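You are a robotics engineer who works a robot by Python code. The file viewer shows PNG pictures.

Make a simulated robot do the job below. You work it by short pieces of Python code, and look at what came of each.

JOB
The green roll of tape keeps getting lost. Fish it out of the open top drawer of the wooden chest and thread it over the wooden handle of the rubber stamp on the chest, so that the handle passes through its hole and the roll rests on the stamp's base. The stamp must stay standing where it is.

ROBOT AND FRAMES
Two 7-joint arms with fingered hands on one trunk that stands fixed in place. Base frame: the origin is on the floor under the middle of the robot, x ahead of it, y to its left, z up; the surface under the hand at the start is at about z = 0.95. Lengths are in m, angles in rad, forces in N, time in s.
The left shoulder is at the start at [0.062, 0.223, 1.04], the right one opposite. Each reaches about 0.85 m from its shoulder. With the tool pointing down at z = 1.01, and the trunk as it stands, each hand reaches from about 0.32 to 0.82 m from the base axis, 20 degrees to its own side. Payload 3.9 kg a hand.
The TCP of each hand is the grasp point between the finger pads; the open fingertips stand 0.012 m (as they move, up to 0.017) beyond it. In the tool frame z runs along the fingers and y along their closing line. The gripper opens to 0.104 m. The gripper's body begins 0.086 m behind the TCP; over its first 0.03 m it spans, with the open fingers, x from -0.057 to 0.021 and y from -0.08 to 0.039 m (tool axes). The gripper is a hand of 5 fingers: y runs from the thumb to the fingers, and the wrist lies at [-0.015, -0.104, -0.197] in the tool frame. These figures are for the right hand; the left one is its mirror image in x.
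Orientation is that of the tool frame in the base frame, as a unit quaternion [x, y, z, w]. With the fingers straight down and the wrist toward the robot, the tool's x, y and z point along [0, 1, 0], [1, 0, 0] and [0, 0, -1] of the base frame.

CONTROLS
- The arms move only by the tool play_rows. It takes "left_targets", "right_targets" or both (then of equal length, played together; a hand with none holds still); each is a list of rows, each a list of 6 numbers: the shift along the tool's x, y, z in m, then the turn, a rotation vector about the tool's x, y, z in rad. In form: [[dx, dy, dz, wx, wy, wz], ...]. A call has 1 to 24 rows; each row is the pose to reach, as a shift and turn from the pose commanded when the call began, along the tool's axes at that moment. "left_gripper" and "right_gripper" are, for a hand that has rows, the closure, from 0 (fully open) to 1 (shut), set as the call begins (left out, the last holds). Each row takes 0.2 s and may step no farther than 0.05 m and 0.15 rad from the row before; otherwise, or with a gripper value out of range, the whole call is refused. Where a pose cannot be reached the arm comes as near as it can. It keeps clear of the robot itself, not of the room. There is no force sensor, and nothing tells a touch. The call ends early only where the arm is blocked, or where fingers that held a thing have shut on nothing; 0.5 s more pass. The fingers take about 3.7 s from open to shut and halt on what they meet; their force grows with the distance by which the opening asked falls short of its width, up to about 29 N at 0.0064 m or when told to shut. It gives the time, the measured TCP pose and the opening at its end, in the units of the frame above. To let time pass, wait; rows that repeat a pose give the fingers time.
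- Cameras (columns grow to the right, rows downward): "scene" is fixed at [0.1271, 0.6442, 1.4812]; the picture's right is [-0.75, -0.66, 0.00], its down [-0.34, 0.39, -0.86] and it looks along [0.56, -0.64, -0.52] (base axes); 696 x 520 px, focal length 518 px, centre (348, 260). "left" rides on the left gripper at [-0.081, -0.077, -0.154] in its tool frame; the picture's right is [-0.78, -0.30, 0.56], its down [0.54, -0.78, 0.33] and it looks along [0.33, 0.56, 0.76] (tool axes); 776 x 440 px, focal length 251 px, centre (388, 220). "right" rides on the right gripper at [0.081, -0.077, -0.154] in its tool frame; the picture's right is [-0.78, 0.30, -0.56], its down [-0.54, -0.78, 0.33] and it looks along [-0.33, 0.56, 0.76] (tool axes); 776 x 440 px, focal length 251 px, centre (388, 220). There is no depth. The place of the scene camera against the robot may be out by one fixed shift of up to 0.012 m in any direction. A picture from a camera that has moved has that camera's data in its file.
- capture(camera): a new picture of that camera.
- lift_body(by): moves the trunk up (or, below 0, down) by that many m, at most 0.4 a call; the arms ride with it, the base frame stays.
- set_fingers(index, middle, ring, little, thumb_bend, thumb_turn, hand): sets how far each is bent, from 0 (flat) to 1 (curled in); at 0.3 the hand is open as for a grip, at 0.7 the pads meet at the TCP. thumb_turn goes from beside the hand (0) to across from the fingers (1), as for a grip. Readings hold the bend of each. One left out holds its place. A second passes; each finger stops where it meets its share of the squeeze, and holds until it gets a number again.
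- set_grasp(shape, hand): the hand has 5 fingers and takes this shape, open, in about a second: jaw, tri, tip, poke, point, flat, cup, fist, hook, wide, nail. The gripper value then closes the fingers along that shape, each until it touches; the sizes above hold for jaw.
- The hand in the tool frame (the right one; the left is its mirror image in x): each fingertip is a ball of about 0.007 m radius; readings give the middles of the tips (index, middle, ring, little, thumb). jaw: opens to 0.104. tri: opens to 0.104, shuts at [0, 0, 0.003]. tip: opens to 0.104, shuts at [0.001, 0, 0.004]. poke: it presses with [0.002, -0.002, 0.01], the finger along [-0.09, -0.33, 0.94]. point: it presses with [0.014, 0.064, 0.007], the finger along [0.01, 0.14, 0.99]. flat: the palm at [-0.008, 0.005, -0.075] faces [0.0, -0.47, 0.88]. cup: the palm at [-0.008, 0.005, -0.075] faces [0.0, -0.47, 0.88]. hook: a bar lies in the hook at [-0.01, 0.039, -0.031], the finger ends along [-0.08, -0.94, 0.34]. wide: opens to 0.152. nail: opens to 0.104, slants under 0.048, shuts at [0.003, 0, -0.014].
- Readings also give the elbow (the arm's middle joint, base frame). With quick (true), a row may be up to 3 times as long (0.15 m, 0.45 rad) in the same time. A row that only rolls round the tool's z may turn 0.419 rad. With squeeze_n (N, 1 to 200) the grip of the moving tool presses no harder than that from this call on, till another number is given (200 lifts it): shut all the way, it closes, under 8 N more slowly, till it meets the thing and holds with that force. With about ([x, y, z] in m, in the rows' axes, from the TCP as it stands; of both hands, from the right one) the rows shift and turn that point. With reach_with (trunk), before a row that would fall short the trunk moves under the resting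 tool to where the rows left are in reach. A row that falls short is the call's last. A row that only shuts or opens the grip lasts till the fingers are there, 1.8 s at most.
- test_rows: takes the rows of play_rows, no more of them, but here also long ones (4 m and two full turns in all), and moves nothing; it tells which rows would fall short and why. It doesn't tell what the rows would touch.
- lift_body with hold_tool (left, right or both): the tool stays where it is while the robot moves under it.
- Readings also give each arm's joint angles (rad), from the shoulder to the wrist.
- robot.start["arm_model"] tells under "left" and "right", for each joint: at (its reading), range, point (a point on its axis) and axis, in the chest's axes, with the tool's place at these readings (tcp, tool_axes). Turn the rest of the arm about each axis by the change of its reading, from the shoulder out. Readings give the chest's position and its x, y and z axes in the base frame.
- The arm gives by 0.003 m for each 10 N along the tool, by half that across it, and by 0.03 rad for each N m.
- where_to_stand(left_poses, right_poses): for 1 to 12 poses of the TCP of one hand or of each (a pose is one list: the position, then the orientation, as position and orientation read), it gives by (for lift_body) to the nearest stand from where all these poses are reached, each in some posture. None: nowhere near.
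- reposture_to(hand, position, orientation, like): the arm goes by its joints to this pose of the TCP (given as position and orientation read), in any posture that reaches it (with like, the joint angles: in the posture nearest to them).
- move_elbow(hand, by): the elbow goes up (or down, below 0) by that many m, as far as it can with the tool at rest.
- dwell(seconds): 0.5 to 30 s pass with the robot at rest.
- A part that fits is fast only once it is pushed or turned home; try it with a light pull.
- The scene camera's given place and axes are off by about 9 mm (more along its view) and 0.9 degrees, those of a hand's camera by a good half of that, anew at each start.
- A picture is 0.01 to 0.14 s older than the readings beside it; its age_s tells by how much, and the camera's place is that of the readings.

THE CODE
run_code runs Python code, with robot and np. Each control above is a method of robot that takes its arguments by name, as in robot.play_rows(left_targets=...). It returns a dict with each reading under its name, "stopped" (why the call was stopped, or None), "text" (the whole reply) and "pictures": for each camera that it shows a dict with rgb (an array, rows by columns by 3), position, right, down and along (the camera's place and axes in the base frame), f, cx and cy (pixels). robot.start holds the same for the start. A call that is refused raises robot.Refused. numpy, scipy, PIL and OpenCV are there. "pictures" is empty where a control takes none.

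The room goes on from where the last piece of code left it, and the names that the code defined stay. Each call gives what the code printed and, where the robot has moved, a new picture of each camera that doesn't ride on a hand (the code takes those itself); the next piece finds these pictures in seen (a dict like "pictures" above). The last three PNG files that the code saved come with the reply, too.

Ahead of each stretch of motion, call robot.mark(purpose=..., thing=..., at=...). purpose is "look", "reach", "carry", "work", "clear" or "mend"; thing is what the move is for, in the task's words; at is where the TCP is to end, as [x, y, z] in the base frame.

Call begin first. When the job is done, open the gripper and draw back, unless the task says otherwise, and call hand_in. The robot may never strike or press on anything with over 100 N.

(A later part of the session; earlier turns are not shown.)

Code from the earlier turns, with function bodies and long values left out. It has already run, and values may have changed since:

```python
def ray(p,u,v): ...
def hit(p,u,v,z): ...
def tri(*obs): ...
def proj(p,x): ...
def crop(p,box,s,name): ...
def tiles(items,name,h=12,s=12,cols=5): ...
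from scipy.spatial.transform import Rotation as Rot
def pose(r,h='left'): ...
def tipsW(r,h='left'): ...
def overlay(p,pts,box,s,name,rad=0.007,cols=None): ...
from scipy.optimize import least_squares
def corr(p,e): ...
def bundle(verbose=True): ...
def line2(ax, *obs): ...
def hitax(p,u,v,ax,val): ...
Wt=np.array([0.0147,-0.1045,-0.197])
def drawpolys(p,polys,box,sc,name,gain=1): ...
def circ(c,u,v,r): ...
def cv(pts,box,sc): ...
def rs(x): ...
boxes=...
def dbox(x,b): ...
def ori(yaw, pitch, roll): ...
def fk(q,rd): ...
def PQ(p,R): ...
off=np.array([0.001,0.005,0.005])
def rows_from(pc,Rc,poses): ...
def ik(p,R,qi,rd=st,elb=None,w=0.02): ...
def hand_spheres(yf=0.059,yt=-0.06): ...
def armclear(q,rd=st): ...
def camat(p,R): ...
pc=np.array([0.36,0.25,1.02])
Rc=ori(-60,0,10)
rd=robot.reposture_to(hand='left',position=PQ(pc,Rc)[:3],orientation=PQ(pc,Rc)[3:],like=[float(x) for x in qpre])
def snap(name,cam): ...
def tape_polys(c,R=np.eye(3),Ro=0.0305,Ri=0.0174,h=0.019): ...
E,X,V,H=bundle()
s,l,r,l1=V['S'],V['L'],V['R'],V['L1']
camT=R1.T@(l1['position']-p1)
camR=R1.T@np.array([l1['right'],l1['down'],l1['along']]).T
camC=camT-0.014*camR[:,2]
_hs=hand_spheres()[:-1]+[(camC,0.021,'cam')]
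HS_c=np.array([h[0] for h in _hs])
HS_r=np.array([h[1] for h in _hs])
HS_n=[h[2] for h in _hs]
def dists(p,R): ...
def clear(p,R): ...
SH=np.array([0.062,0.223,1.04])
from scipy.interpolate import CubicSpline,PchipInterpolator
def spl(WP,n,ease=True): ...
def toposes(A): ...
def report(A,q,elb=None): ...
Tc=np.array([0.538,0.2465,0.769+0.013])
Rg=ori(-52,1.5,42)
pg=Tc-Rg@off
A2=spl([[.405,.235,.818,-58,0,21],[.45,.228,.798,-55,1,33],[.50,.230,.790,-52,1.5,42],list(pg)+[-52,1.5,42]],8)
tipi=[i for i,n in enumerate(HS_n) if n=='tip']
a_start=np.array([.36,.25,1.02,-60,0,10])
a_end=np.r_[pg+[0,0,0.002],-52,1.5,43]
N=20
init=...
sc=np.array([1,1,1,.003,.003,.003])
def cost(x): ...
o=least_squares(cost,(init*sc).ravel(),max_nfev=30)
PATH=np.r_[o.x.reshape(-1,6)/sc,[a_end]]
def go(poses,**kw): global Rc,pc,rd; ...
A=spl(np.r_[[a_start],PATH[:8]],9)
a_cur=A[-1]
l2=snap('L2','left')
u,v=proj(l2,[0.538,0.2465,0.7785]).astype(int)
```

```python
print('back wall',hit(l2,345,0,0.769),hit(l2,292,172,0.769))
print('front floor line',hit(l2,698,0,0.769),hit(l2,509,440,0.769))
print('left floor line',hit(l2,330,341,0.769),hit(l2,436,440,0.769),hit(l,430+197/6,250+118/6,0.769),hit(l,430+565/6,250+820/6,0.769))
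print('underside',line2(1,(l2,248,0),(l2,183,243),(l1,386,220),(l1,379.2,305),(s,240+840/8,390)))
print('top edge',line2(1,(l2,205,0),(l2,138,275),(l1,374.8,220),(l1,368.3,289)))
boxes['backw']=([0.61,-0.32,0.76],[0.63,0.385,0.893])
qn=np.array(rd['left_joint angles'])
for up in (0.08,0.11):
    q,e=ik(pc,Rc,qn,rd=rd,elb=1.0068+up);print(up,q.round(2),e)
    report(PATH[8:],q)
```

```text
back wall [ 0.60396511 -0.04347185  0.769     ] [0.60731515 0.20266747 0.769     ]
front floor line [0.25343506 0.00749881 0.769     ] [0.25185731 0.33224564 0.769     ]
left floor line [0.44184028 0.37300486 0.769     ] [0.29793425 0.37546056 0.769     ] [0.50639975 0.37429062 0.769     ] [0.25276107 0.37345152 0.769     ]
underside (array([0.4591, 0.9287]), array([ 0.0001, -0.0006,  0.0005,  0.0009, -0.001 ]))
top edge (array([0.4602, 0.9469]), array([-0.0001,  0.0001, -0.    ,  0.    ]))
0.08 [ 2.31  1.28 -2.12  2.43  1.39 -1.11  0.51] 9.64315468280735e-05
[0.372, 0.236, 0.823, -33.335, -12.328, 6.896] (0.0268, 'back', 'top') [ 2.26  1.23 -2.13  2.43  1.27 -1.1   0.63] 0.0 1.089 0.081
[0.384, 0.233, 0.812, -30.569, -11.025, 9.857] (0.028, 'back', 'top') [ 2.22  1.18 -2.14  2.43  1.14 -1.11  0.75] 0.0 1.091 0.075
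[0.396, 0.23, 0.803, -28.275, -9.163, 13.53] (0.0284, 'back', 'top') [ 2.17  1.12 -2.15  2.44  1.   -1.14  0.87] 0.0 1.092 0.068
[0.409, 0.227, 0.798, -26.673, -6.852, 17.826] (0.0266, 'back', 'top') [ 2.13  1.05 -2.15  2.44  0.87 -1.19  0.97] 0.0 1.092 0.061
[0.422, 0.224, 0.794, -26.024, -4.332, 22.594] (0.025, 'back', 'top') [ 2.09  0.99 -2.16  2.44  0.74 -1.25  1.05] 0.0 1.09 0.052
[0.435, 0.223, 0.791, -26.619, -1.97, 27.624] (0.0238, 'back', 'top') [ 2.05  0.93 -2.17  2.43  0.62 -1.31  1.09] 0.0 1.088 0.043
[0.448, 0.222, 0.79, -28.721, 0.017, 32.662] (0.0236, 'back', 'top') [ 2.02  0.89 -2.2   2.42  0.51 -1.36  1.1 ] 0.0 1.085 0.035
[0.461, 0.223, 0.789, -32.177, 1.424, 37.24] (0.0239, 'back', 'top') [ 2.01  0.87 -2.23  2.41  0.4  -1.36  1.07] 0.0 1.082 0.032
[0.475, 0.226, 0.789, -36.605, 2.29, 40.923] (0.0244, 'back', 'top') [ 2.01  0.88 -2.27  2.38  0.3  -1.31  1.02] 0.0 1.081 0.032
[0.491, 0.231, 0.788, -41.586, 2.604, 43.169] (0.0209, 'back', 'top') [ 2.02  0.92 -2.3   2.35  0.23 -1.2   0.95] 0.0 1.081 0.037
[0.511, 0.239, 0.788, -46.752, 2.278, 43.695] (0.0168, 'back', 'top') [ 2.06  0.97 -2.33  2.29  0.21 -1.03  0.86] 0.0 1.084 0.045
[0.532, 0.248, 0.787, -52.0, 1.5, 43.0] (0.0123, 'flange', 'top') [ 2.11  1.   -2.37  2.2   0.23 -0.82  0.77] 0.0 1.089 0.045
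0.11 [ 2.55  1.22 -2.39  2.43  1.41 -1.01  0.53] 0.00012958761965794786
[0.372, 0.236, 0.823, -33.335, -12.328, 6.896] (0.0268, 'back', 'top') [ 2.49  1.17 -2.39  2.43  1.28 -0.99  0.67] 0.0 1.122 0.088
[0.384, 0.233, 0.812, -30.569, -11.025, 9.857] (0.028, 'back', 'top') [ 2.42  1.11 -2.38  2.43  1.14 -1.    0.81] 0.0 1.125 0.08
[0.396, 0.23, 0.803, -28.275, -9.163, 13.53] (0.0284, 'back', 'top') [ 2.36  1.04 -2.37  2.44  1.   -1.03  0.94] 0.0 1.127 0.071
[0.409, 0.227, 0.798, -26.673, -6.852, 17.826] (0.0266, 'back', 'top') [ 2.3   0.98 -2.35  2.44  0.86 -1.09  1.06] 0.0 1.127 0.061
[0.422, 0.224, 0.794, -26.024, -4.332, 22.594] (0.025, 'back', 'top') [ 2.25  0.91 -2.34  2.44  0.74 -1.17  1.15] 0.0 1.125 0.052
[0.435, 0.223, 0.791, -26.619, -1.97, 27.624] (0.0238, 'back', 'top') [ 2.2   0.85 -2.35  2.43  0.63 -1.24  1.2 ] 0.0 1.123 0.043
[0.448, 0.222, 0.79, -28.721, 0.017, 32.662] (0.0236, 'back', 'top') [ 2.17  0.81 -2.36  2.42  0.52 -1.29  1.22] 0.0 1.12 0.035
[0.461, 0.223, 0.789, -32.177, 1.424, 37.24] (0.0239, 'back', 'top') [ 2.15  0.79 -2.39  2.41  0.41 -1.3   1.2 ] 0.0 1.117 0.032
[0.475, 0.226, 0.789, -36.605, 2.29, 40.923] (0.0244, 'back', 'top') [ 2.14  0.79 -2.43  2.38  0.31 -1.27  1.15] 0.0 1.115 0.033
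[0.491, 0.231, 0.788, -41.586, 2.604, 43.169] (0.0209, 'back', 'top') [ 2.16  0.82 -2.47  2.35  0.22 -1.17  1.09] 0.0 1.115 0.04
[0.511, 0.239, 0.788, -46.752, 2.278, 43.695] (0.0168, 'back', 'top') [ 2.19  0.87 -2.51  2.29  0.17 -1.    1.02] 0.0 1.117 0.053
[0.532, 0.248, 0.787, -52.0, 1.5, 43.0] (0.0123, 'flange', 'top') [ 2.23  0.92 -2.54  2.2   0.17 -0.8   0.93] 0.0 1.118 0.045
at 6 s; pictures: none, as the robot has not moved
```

```python
boxes['top']=([0.458,-0.373,0.9287],[0.905,0.429,0.951]);boxes['backw']=([0.605,-0.32,0.76],[0.63,0.385,0.893])
a_pre=PATH[-1]*0.6+PATH[-2]*0.4;a_pre[2]=0.7885
A=spl(np.r_[[a_cur],PATH[8:-1],[a_pre]],14)
print(min(clear(*x) for x in toposes(A)))
robot.mark(purpose='reach',thing='green roll of tape',at=[float(x) for x in a_pre[:3]])
rd=robot.move_elbow(hand='left',by=0.06);print(rd['stopped'],rd['left_elbow'],rd['left_joint angles'],rd['left_position'])
t=robot.test_rows(left_targets=rows_from(pc,Rc,toposes(A)));print(t['text'])
print((a_pre[:3]+np.array(rd['left_fingertips'])@ori(*a_pre[3:]).T).round(3))
if rd['left_elbow'][2]>1.05 and t['text'].startswith('every'):
    go(toposes(A));a_cur=A[-1]
    l3=snap('L3','left');rd3=rd;s3=snap('S3','scene')
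    drawpolys(l3,[],(0,0,776,440),2,'a.png',1.3)
    u,v=proj(l3,[0.538,0.2465,0.7785]).astype(int)
    drawpolys(l3,tape_polys([0.538,0.2465,0.7787]),(u-60,v-60,u+60,v+60),9,'b.png',1.6);print(u,v)
```

```text
(0.0142, 'back', 'top')
None [0.1631, 0.5343, 1.0638] [1.972, 1.309, -1.775, 2.433, 1.347, -1.199, 0.499] [0.3608, 0.2396, 0.8343]
every row is in reach
left fingertips at the last pose, as now bent (base frame): [[0.559, 0.198, 0.784], [0.569, 0.206, 0.795], [0.577, 0.212, 0.81], [0.573, 0.213, 0.834], [0.486, 0.29, 0.785]]
[[0.559 0.198 0.784]
 [0.569 0.206 0.795]
 [0.578 0.212 0.81 ]
 [0.574 0.213 0.833]
 [0.487 0.291 0.784]]
stopped None t 11.2 pos [0.5223 0.2449 0.7881] err [-0.001   0.0007 -0.0004] rot err [-0.     0.003 -0.   ]
q [1.869, 1.07, -2.089, 2.234, 0.271, -0.942, 0.627] elbow [0.233, 0.5004, 1.0508] chest [0.0235, 0.0011, 1.0478] open 0.1039 [0.3, 0.3, 0.3, 0.3, 0.3, 0.97]
394 265
at 11 s; pictures: scene, a.png, b.png
```

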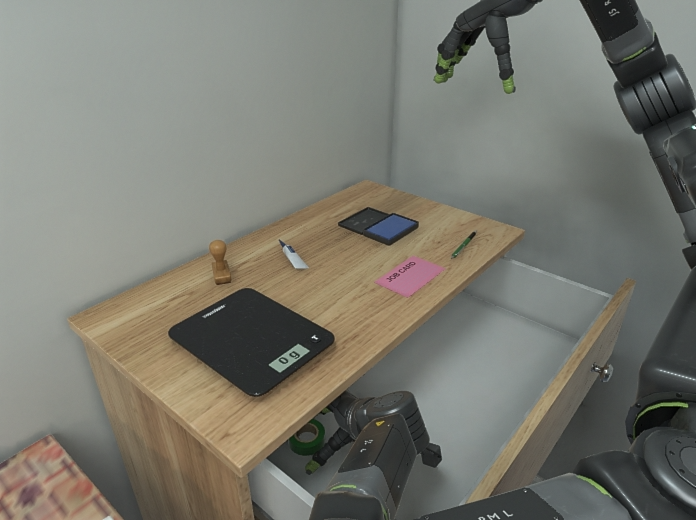

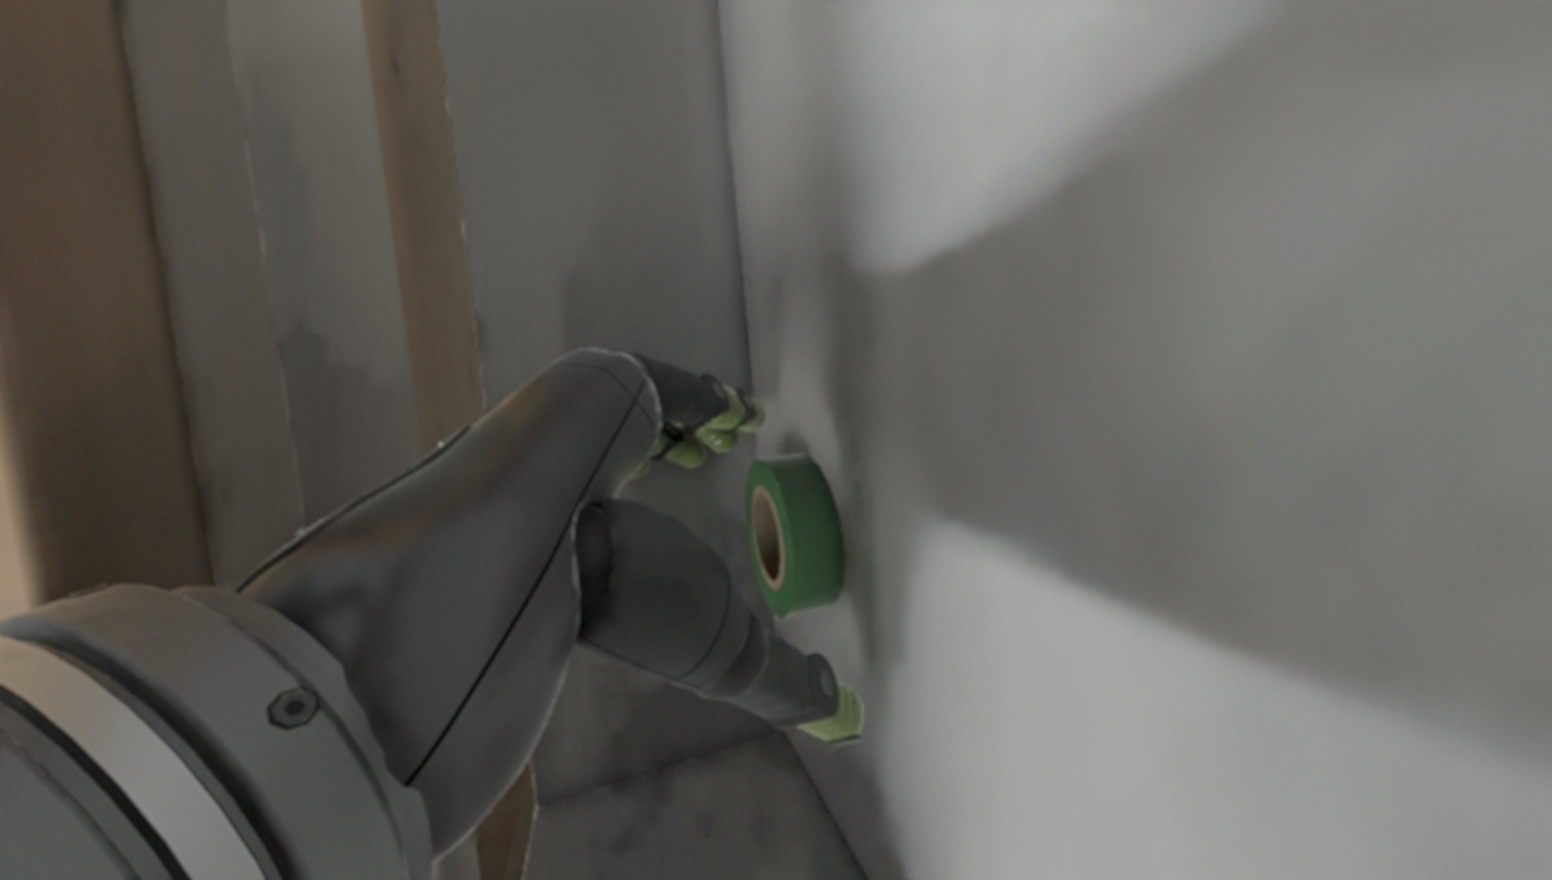

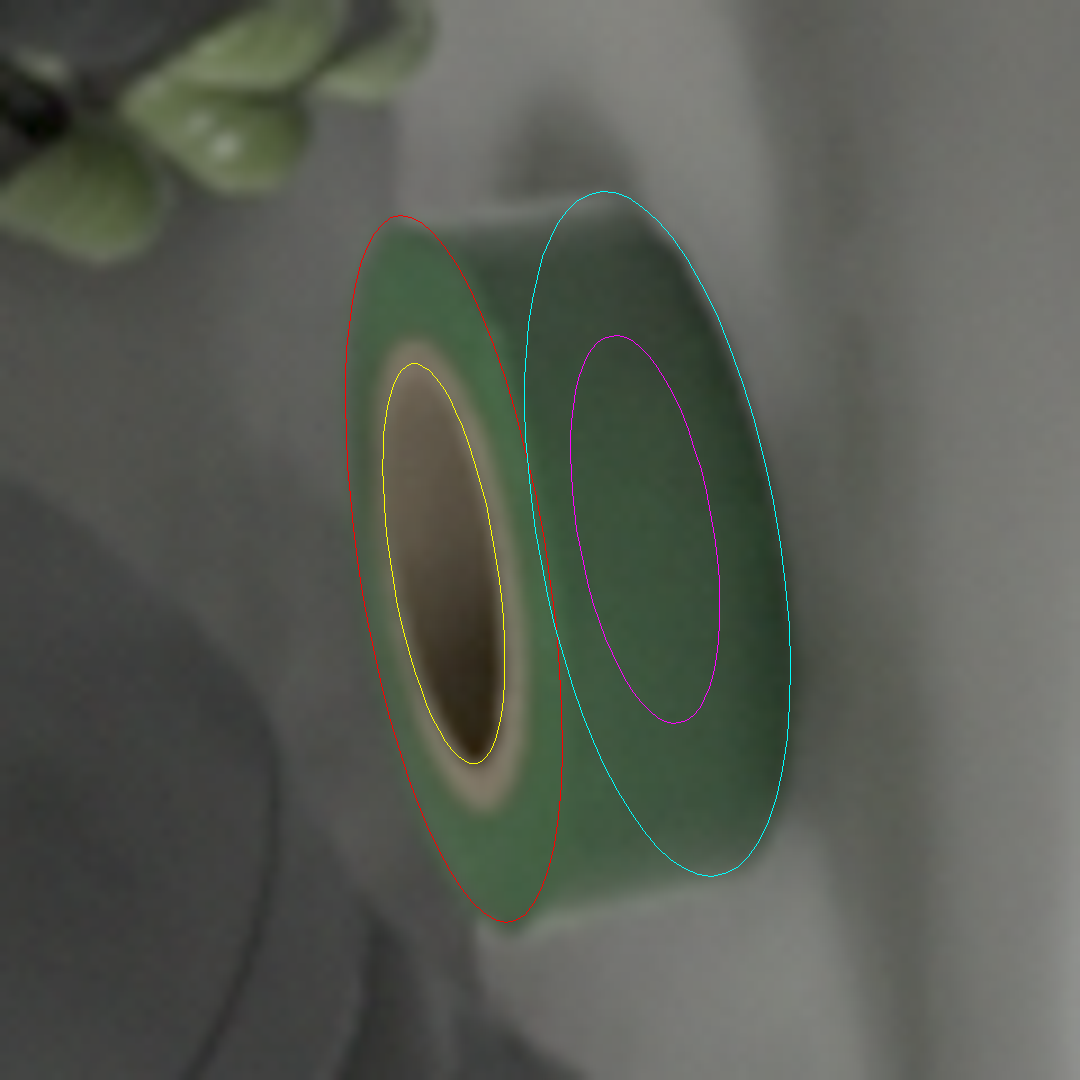

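```python
Rg=ori(-52,1.5,43)
offT=np.array([0.0055*np.cos(np.radians(43)),0.003,0.0055*np.sin(np.radians(43))])
pg=np.array([0.538,0.2472,0.7862])-Rg@offT;pg[2]=0.7862
print(pg,clear(pg,Rg));a_g=np.r_[pg+[0.0005,-0.0004,0],-52,1.5,43]
robot.mark(purpose='reach',thing='green roll of tape',at=[float(x) for x in pg])
go(toposes(spl([a_cur,a_g],3)),left_gripper=0.2,squeeze_n=12);a_cur=a_g
print(rd['left_fingertips'],tipsW(rd).round(4))
l4=snap('L4','left')
u,v=proj(l4,[0.538,0.2472,0.7785]).astype(int)
drawpolys(l4,tape_polys([0.538,0.2472,0.7787]),(u-80,v-80,u+70,v+100),6,'a.png',1.6)
if rd['stopped'] is None and abs(rd['left_opening']-0.083)<0.006 and np.linalg.norm(np.array(rd['left_position'])-pg)<0.0025:
    go([(pc,Rc)],left_gripper=0.52)
    print(rd['left_fingertips'],tipsW(rd).round(4))
    l5=snap('L5','left');rd5=rd;s5=snap('S5','scene')
    drawpolys(l5,tape_polys([0.538,0.2472,0.7787]),(u-80,v-80,u+70,v+100),6,'b.png',1.6)
    drawpolys(s5,tape_polys([0.538,0.2472,0.7787]),(270,380,380,490),9,'c.png',1.6)
```

```text
[0.53181959 0.24617708 0.7862    ] (0.0118, 'flange', 'top')
stopped None t 12.3 pos [0.5312 0.2458 0.7856] err [-0.0011  0.     -0.0006] rot err [-0.001  0.005 -0.001]
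q [1.876, 1.068, -2.093, 2.196, 0.293, -0.873, 0.585] elbow [0.2332, 0.5003, 1.0505] chest [0.0236, 0.0011, 1.0478] open 0.0854 [0.38, 0.38, 0.38, 0.37, 0.37, 0.98]
[[-0.0068, 0.0481, 0.0033], [0.0112, 0.0484, 0.0038], [0.0268, 0.049, -0.0001], [0.0428, 0.0511, -0.0156], [-0.0002, -0.0492, 0.0038]] [[0.5587 0.2061 0.7797]
 [0.5694 0.2144 0.7916]
 [0.5765 0.2196 0.805 ]
 [0.5785 0.2191 0.8273]
 [0.5029 0.286  0.7815]]
stopped None t 13.8 pos [0.5312 0.2457 0.786 ] err [-0.0011 -0.0001 -0.0002] rot err [ 0.     0.002 -0.001]
q [1.876, 1.07, -2.093, 2.196, 0.291, -0.873, 0.585] elbow [0.2332, 0.5003, 1.0505] chest [0.0236, 0.0009, 1.0479] open 0.0531 [0.49, 0.5, 0.54, 0.54, 0.5, 1.0]
[[-0.0063, 0.0355, 0.0039], [0.0104, 0.0322, 0.0045], [0.027, 0.0287, 0.0001], [0.0428, 0.0297, -0.0124], [0.0002, -0.0351, 0.0031]] [[0.5516 0.2164 0.7797]
 [0.5594 0.227  0.7906]
 [0.5642 0.2356 0.805 ]
 [0.5669 0.2371 0.825 ]
 [0.5114 0.2747 0.783 ]]
at 14 s; pictures: scene, a.png, b.png, c.png
```

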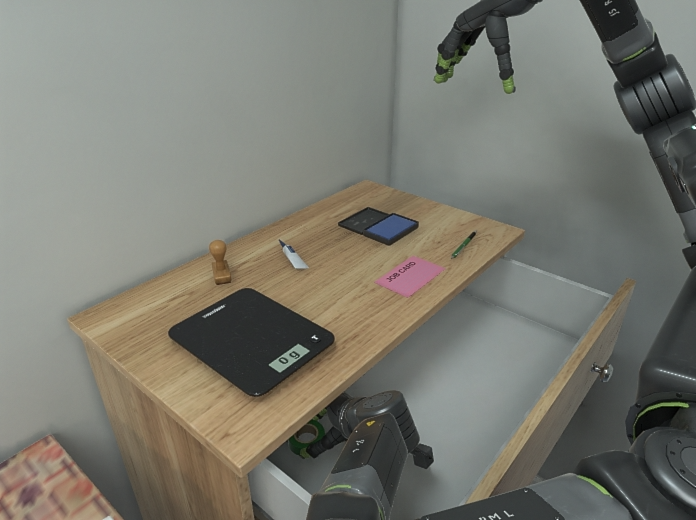

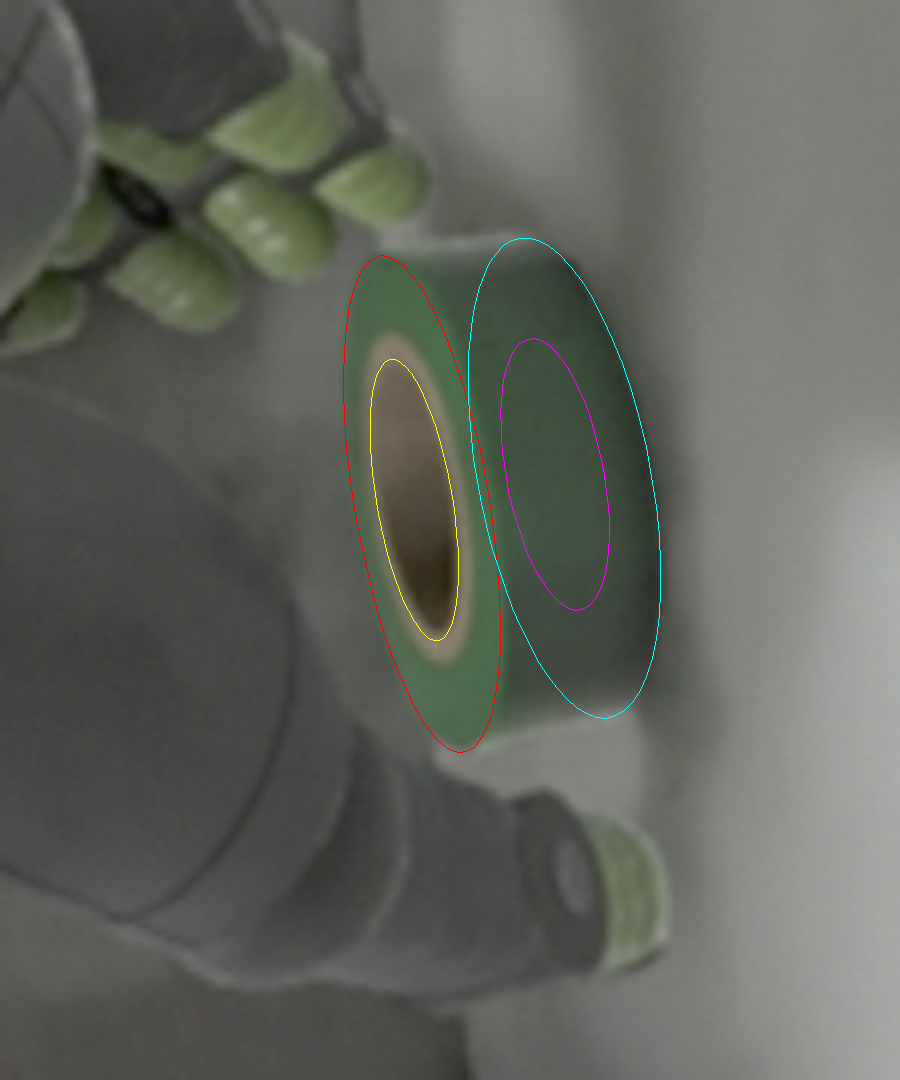

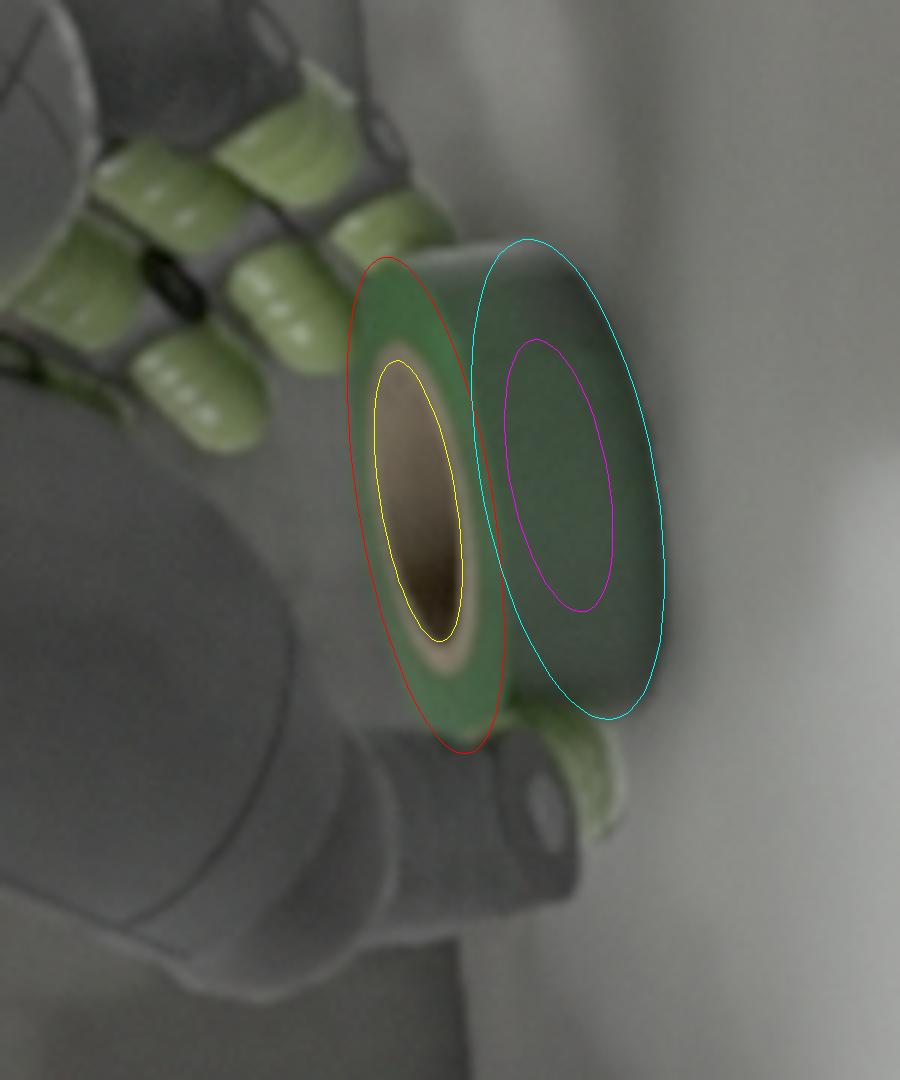

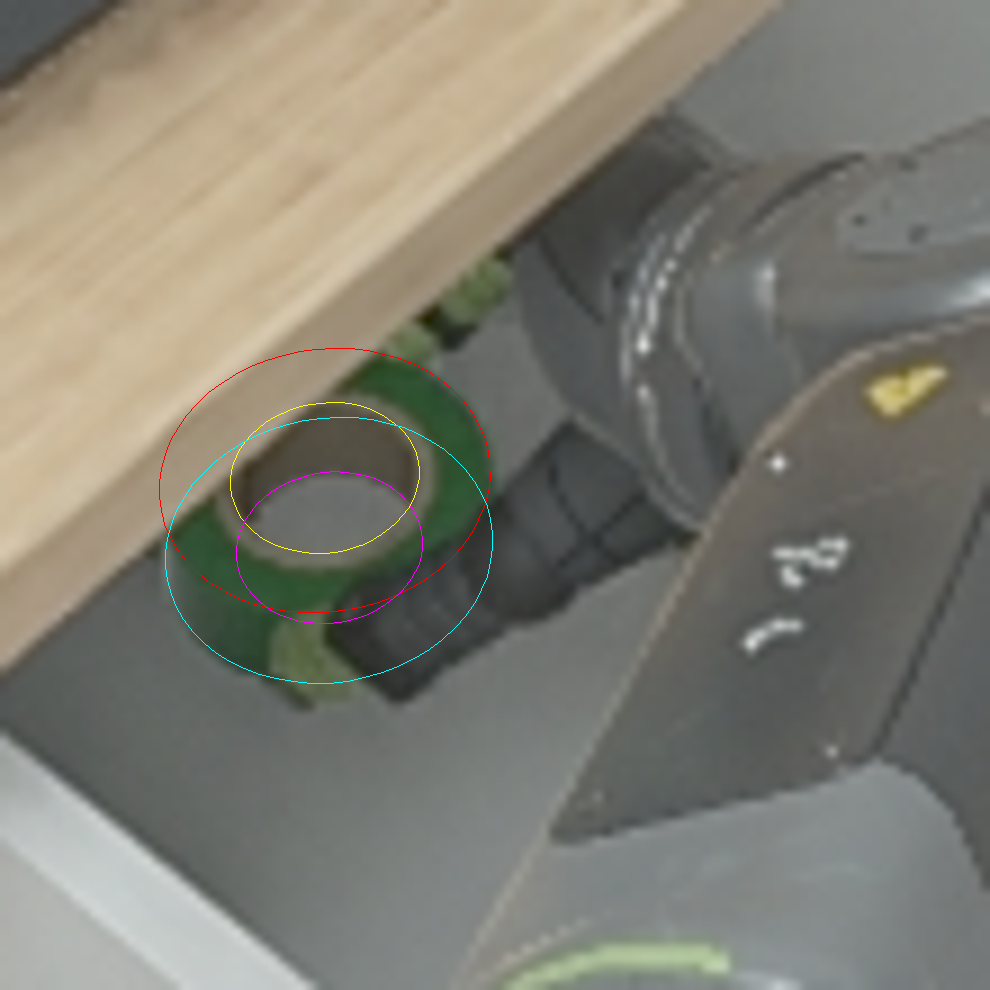

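```python
pm,Rm=pose(rd)
tC=Rm.T@(np.array([0.5372,0.2478,0.7785])-pm);tR=Rm.T.copy()   # tape centre / axes in tool frame
print(tC,tR[:,2])
rim=np.concatenate([circ(tC+tR[:,2]*h_,tR[:,0],tR[:,1],0.0305)[::4] for h_ in (-0.0095,0.0095)])
def tapeclear(p,R):
    Wp=p+rim@R.T
    return Wp[:,2].min()-0.769,min(dbox(x,boxes[k]) for x in Wp for k in ('top','scale'))
a_s=a_cur.copy();a_e=np.array([0.56,0.22,1.06,-52,1.5,36]);N=28
init=spl(np.r_[[a_s],PATH[-2:2:-1]+[0,0,0.008,0,0,0],[[.37,.25,1.0,-52,-3,10],[.45,.24,1.05,-52,0,22]],[a_e]],N,ease=False)[:-1]
lo=np.array([boxes[k][0] for k in ('top','scale')]);hi=np.array([boxes[k][1] for k in ('top','scale')])
def cost(x):
    A=np.r_[[a_s],x.reshape(-1,6)/sc,[a_e]];r=[]
    for i,a in enumerate(A[1:-1]):
        p,Rr=a[:3],ori(*a[3:]);d=dists(p,Rr)[:,[0,1,2,3,6]]
        r.append(np.maximum(0,0.028-d).ravel()*100)
        Wp=p+rim@Rr.T
        r.append([max(0,0.769+min(0.005+0.002*i,0.011)-Wp[:,2].min())*600])
        dd=np.linalg.norm(np.maximum(0,np.maximum(lo[None]-Wp[:,None],Wp[:,None]-hi[None])),axis=2).min()
        r.append([max(0,0.04-dd)*200])
        r.append([max(0,0.262-np.linalg.norm(p+Rr@Wt-SH))*100])
    B=A*sc
    r.append(np.diff(B,axis=0).ravel()*25);r.append(np.diff(B,2,axis=0).ravel()*120)
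    return np.concatenate(r)
o=least_squares(cost,(init*sc).ravel(),max_nfev=25)
OUT=np.r_[o.x.reshape(-1,6)/sc,[a_e]]
report(OUT,np.array(rd['left_joint angles']))
print([np.round(tapeclear(*x),3).tolist() for x in toposes(OUT)])
K=X['knob'];Rh=ori(-52,1.5,43)
print(robot.test_rows(left_targets=rows_from(pc,Rc,toposes(OUT[1::2])+[(np.r_[x,K[1],z]-Rh@tC,Rh) for x,z in((0.7,1.055),(0.78,1.055),(K[0],1.05),(K[0],1.01),(K[0],0.975))]))['text'])
```

```text
[-0.00073136  0.00184474  0.00962923] [ 0.68089434  0.02500964 -0.73195452]
[0.502, 0.243, 0.792, -43.572, 0.352, 45.71] (0.0136, 'back', 'top') [ 1.84  1.01 -2.08  2.31  0.24 -1.19  0.71] 0.0 1.048 0.032
[0.475, 0.241, 0.795, -35.329, -1.955, 47.4] (0.0205, 'back', 'top') [ 1.82  0.91 -2.06  2.37  0.3  -1.47  0.8 ] 0.0 1.046 0.03
[0.453, 0.238, 0.799, -27.563, -5.23, 47.923] (0.0215, 'back', 'top') [ 1.8   0.81 -2.01  2.39  0.44 -1.69  0.89] 0.0 1.045 0.028
[0.433, 0.236, 0.802, -20.769, -8.603, 47.849] (0.0242, 'back', 'top') [ 1.79  0.74 -1.95  2.38  0.59 -1.83  0.96] 0.0 1.044 0.031
[0.415, 0.234, 0.806, -15.179, -11.782, 47.414] (0.0273, 'cam', 'frontin') [ 1.78  0.69 -1.9   2.36  0.73 -1.93  1.02] 0.0 1.042 0.037
[0.4, 0.231, 0.811, -10.778, -14.679, 46.722] (0.0274, 'back', 'top') [ 1.8   0.65 -1.88  2.35  0.87 -1.98  1.09] 0.0 1.049 0.044
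[0.386, 0.229, 0.818, -7.493, -17.224, 45.863] (0.0269, 'cam', 'frontin') [ 1.86  0.63 -1.89  2.35  1.01 -1.98  1.16] 0.0 1.065 0.052
[0.373, 0.227, 0.827, -5.305, -19.345, 44.934] (0.0267, 'cam', 'frontin') [ 1.9   0.62 -1.88  2.35  1.12 -1.98  1.21] 0.0 1.077 0.06
[0.363, 0.225, 0.838, -4.021, -21.07, 43.966] (0.0286, 'back', 'top') [ 1.94  0.61 -1.85  2.36  1.21 -1.98  1.23] 0.0 1.087 0.07
[0.354, 0.223, 0.851, -3.506, -22.397, 43.003] (0.0303, 'cam', 'front') [ 1.97  0.62 -1.83  2.37  1.3  -1.98  1.24] 0.0 1.097 0.081
[0.347, 0.221, 0.864, -3.648, -23.323, 42.074] (0.0285, 'back', 'top') [ 2.01  0.63 -1.8   2.38  1.37 -1.98  1.24] 0.0 1.108 0.093
[0.342, 0.219, 0.879, -4.36, -23.847, 41.203] (0.0275, 'back', 'top') [ 2.05  0.63 -1.76  2.39  1.43 -1.98  1.23] 0.0 1.118 0.107
[0.339, 0.218, 0.895, -5.571, -23.969, 40.405] (0.0293, 'back', 'top') [ 2.09  0.64 -1.73  2.4   1.48 -1.98  1.21] 0.0 1.128 0.121
[0.338, 0.217, 0.911, -7.223, -23.687, 39.69] (0.0303, 'back', 'top') [ 2.12  0.66 -1.69  2.41  1.52 -1.98  1.18] 0.0 1.138 0.136
[0.34, 0.216, 0.926, -9.268, -23.018, 39.066] (0.0296, 'pip', 'top') [ 2.16  0.67 -1.66  2.41  1.55 -1.98  1.13] 0.0 1.146 0.15
[0.344, 0.215, 0.942, -11.66, -21.994, 38.53] (0.0271, 'pip', 'top') [ 2.19  0.69 -1.62  2.4   1.56 -1.97  1.07] 0.0 1.153 0.165
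[0.35, 0.215, 0.957, -14.352, -20.674, 38.075] (0.0294, 'pip', 'top') [ 2.22  0.71 -1.59  2.39  1.56 -1.97  1.  ] 0.0 1.158 0.177
[0.36, 0.215, 0.972, -17.29, -19.095, 37.695] (0.0285, 'tip', 'top') [ 2.24  0.73 -1.56  2.38  1.54 -1.95  0.92] 0.0 1.161 0.179
[0.371, 0.215, 0.985, -20.42, -17.307, 37.384] (0.027, 'tip', 'top') [ 2.26  0.76 -1.54  2.36  1.51 -1.92  0.84] 0.0 1.163 0.179
[0.386, 0.215, 0.997, -23.684, -15.39, 37.133] (0.0254, 'tip', 'top') [ 2.26  0.79 -1.52  2.34  1.48 -1.89  0.74] 0.0 1.162 0.178
[0.403, 0.215, 1.008, -27.027, -13.401, 36.94] (0.0295, 'tip', 'top') [ 2.26  0.82 -1.5   2.31  1.43 -1.84  0.64] 0.0 1.159 0.175
[0.423, 0.216, 1.017, -30.442, -11.351, 36.789] (0.0396, 'tip', 'scale') [ 2.26  0.85 -1.49  2.28  1.39 -1.78  0.54] 0.0 1.155 0.171
[0.443, 0.216, 1.026, -33.924, -9.254, 36.661] (0.0351, 'tip', 'scale') [ 2.25  0.88 -1.48  2.24  1.35 -1.71  0.44] 0.0 1.149 0.166
[0.465, 0.217, 1.034, -37.466, -7.126, 36.54] (0.0401, 'tip', 'scale') [ 2.23  0.9  -1.47  2.19  1.32 -1.62  0.34] 0.0 1.143 0.161
[0.488, 0.218, 1.041, -41.057, -4.983, 36.413] (0.0496, 'tip', 'scale') [ 2.21  0.92 -1.46  2.13  1.3  -1.54  0.24] 0.0 1.137 0.156
[0.512, 0.218, 1.048, -44.684, -2.828, 36.28] (0.0586, 'tip', 'scale') [ 2.18  0.94 -1.45  2.07  1.29 -1.44  0.14] 0.0 1.131 0.151
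[0.536, 0.219, 1.054, -48.336, -0.666, 36.141] (0.0673, 'tip', 'scale') [ 2.15  0.95 -1.44  2.    1.3  -1.35  0.04] 0.0 1.125 0.145
[0.56, 0.22, 1.06, -52.0, 1.5, 36.0] (0.075, 'tip', 'scale') [ 2.13  0.95 -1.43  1.92  1.33 -1.26 -0.08] 0.0 1.119 0.14
[[0.004, 0.133], [0.007, 0.128], [0.009, 0.124], [0.011, 0.122], [0.013, 0.122], [0.017, 0.123], [0.023, 0.124], [0.031, 0.122], [0.041, 0.12], [0.053, 0.116], [0.066, 0.111], [0.081, 0.106], [0.096, 0.1], [0.112, 0.094], [0.128, 0.088], [0.144, 0.083], [0.16, 0.076], [0.175, 0.067], [0.189, 0.059], [0.201, 0.049], [0.213, 0.04], [0.223, 0.042], [0.233, 0.046], [0.242, 0.04], [0.25, 0.046], [0.257, 0.053], [0.264, 0.06], [0.27, 0.066]]
every row is in reach
left fingertips at the last pose, as now bent (base frame): [[0.828, 0.15, 0.976], [0.836, 0.159, 0.988], [0.84, 0.169, 1.002], [0.843, 0.17, 1.021], [0.787, 0.207, 0.979]]
at 14 s; pictures: scene
```

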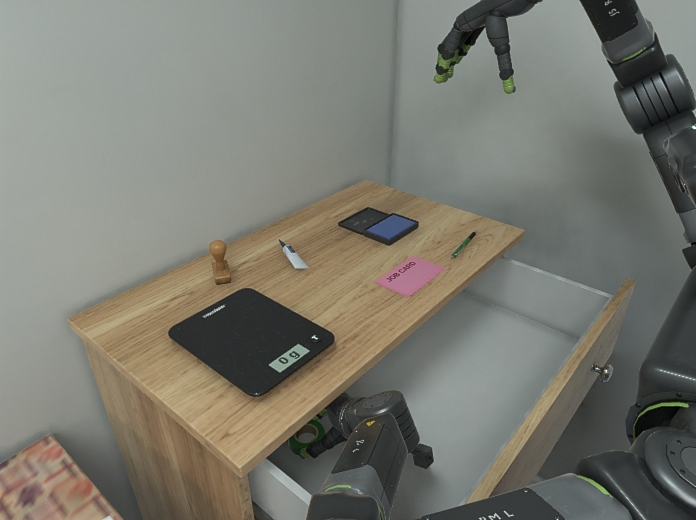

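```python
def cost2(x):
    A=x.reshape(-1,6)/sc
    return np.r_[cost(x),np.maximum(0,A[:,3]+28)*0.3]
o=least_squares(cost2,(init*sc).ravel(),max_nfev=25)
OUT=np.r_[o.x.reshape(-1,6)/sc,[a_e]]
report(OUT,np.array(rd['left_joint angles']))
print([np.round(tapeclear(*x),3).tolist() for x in toposes(OUT)])
print(robot.test_rows(left_targets=rows_from(pc,Rc,toposes(OUT[1::2])+[(np.r_[x,K[1],z]-Rh@tC,Rh) for x,z in((0.7,1.055),(0.78,1.055),(K[0],1.05),(K[0],1.01),(K[0],0.975))]))['text'])
```

```text
[0.505, 0.244, 0.791, -45.272, 1.01, 45.339] (0.0134, 'back', 'top') [ 1.84  1.04 -2.08  2.3   0.23 -1.13  0.69] 0.0 1.047 0.03
[0.481, 0.242, 0.795, -38.917, -0.706, 46.437] (0.0203, 'back', 'top') [ 1.82  0.97 -2.07  2.37  0.26 -1.36  0.77] 0.0 1.046 0.027
[0.461, 0.24, 0.798, -33.39, -3.987, 45.713] (0.019, 'back', 'top') [ 1.83  0.9  -2.03  2.4   0.39 -1.52  0.82] 0.0 1.049 0.03
[0.443, 0.238, 0.802, -29.357, -8.313, 43.42] (0.0178, 'back', 'top') [ 1.85  0.86 -1.98  2.4   0.56 -1.61  0.84] 0.0 1.055 0.038
[0.427, 0.236, 0.805, -27.195, -13.291, 39.926] (0.0178, 'back', 'top') [ 1.87  0.84 -1.93  2.4   0.73 -1.63  0.84] 0.0 1.061 0.052
[0.411, 0.234, 0.808, -26.635, -18.198, 35.971] (0.0198, 'back', 'top') [ 1.89  0.85 -1.89  2.39  0.89 -1.63  0.81] 0.0 1.067 0.065
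[0.395, 0.232, 0.812, -26.928, -22.427, 32.424] (0.0231, 'back', 'top') [ 1.91  0.86 -1.85  2.38  1.02 -1.63  0.79] 0.0 1.071 0.077
[0.382, 0.23, 0.819, -27.528, -25.821, 29.467] (0.0252, 'cam', 'front') [ 1.92  0.86 -1.82  2.38  1.14 -1.63  0.77] 0.0 1.075 0.087
[0.369, 0.228, 0.829, -28.382, -28.247, 27.313] (0.0272, 'back', 'top') [ 1.95  0.87 -1.79  2.38  1.23 -1.64  0.75] 0.0 1.081 0.095
[0.359, 0.227, 0.841, -29.406, -29.86, 25.769] (0.0272, 'back', 'top') [ 1.97  0.87 -1.76  2.39  1.31 -1.66  0.74] 0.0 1.087 0.103
[0.351, 0.225, 0.855, -30.547, -30.785, 24.705] (0.0292, 'back', 'top') [ 2.    0.88 -1.73  2.4   1.39 -1.67  0.72] 0.0 1.094 0.111
[0.345, 0.224, 0.871, -31.784, -31.101, 24.053] (0.0316, 'back', 'top') [ 2.04  0.88 -1.7   2.41  1.45 -1.69  0.71] 0.0 1.102 0.119
[0.341, 0.222, 0.888, -33.098, -30.857, 23.763] (0.0276, 'back', 'top') [ 2.08  0.89 -1.66  2.41  1.51 -1.7   0.69] 0.0 1.11 0.127
[0.34, 0.221, 0.905, -34.475, -30.082, 23.802] (0.0284, 'back', 'top') [ 2.11  0.9  -1.63  2.42  1.56 -1.71  0.66] 0.0 1.118 0.136
[0.34, 0.22, 0.923, -35.915, -28.781, 24.16] (0.0294, 'back', 'top') [ 2.15  0.9  -1.59  2.42  1.6  -1.72  0.63] 0.0 1.126 0.144
[0.343, 0.22, 0.94, -37.39, -27.037, 24.784] (0.0277, 'pip', 'top') [ 2.19  0.92 -1.56  2.41  1.62 -1.72  0.59] 0.0 1.132 0.15
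[0.349, 0.219, 0.956, -38.846, -25.003, 25.574] (0.0263, 'pip', 'top') [ 2.21  0.93 -1.53  2.4   1.64 -1.72  0.54] 0.0 1.137 0.156
[0.358, 0.219, 0.971, -40.236, -22.818, 26.442] (0.0306, 'tip', 'top') [ 2.23  0.94 -1.5   2.38  1.63 -1.71  0.49] 0.0 1.14 0.159
[0.37, 0.219, 0.984, -41.565, -20.53, 27.363] (0.0275, 'tip', 'top') [ 2.25  0.95 -1.48  2.36  1.62 -1.7   0.43] 0.0 1.141 0.161
[0.385, 0.219, 0.997, -42.837, -18.18, 28.313] (0.0292, 'tip', 'top') [ 2.25  0.96 -1.47  2.32  1.59 -1.68  0.37] 0.0 1.141 0.161
[0.403, 0.219, 1.008, -44.061, -15.782, 29.282] (0.0321, 'tip', 'top') [ 2.25  0.97 -1.46  2.29  1.56 -1.64  0.31] 0.0 1.14 0.161
[0.422, 0.219, 1.018, -45.249, -13.35, 30.261] (0.0402, 'tip', 'top') [ 2.25  0.97 -1.45  2.24  1.53 -1.61  0.25] 0.0 1.138 0.16
[0.442, 0.219, 1.027, -46.409, -10.893, 31.243] (0.0413, 'tip', 'scale') [ 2.24  0.98 -1.45  2.2   1.49 -1.56  0.19] 0.0 1.136 0.158
[0.464, 0.219, 1.035, -47.548, -8.422, 32.217] (0.0422, 'tip', 'scale') [ 2.22  0.98 -1.45  2.15  1.45 -1.51  0.13] 0.0 1.133 0.155
[0.487, 0.219, 1.042, -48.673, -5.946, 33.175] (0.0508, 'tip', 'scale') [ 2.2   0.98 -1.44  2.1   1.41 -1.45  0.08] 0.0 1.131 0.152
[0.511, 0.22, 1.049, -49.787, -3.466, 34.123] (0.0595, 'tip', 'scale') [ 2.18  0.97 -1.44  2.04  1.38 -1.39  0.02] 0.0 1.127 0.149
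[0.535, 0.22, 1.054, -50.895, -0.983, 35.063] (0.0677, 'tip', 'scale') [ 2.16  0.96 -1.44  1.98  1.35 -1.32 -0.03] 0.0 1.124 0.145
[0.56, 0.22, 1.06, -52.0, 1.5, 36.0] (0.075, 'tip', 'scale') [ 2.14  0.95 -1.44  1.92  1.33 -1.25 -0.07] 0.0 1.121 0.142
[[0.004, 0.134], [0.007, 0.13], [0.009, 0.126], [0.011, 0.123], [0.011, 0.123], [0.011, 0.126], [0.013, 0.13], [0.018, 0.131], [0.026, 0.13], [0.038, 0.127], [0.052, 0.121], [0.067, 0.114], [0.084, 0.106], [0.102, 0.099], [0.119, 0.091], [0.137, 0.084], [0.154, 0.078], [0.17, 0.068], [0.184, 0.058], [0.198, 0.05], [0.21, 0.04], [0.221, 0.04], [0.232, 0.047], [0.241, 0.04], [0.249, 0.045], [0.257, 0.053], [0.263, 0.059], [0.27, 0.066]]
every row is in reach
left fingertips at the last pose, as now bent (base frame): [[0.828, 0.15, 0.976], [0.836, 0.159, 0.988], [0.84, 0.169, 1.002], [0.843, 0.17, 1.021], [0.787, 0.207, 0.979]]
at 14 s; pictures: scene
```

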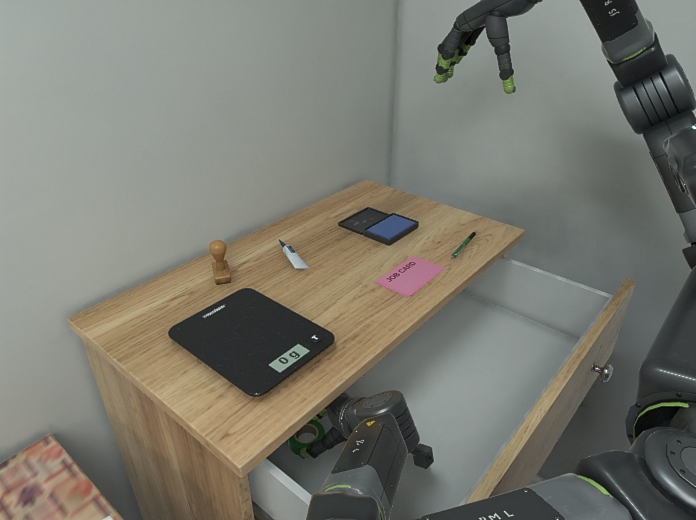

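```python
first=a_cur+[-0.003,0,0.0035,0.5,0,0.4]
A=np.r_[[first],spl(np.r_[[first],OUT[:10]],15)]
print(min(clear(*x) for x in toposes(A)),min(tapeclear(*x)[0] for x in toposes(A)))
robot.mark(purpose='carry',thing='green roll of tape',at=[float(x) for x in A[-1][:3]])
go(toposes(A));a_cur=A[-1];print(rd['left_fingertips'])
def held(rd):
    p,Rm=pose(rd);return p+Rm@tC,Rm@tR
l6=snap('L6','left');rd6=rd;s6=snap('S6','scene');r6=snap('R6','right')
c,Rt=held(rd)
drawpolys(l6,tape_polys(c,Rt),(320,190,470,370),6,'a.png',1.4)
for cam,n in((s6,'b.png'),(r6,'c.png')):
    u,v=proj(cam,c).astype(int);drawpolys(cam,tape_polys(c,Rt),(u-45,v-45,u+45,v+45),10,n,1.4)
```

```text
(0.0121, 'flange', 'top') 0.0035035277803612264
stopped None t 17.5 pos [0.3588 0.2277 0.8411] err [-0.0002  0.001   0.0004] rot err [-0.001 -0.     0.001]
q [1.99, 0.871, -1.768, 2.396, 1.326, -1.658, 0.747] elbow [0.2814, 0.4621, 1.088] chest [0.0241, 0.0007, 1.0465] open 0.052 [0.48, 0.52, 0.55, 0.54, 0.51, 1.0]
[[-0.0071, 0.0356, 0.0039], [0.0102, 0.0303, 0.0043], [0.0279, 0.0262, -0.0004], [0.0428, 0.0297, -0.0124], [0.0002, -0.0351, 0.0031]]
at 18 s; pictures: scene, a.png, b.png, c.png
```

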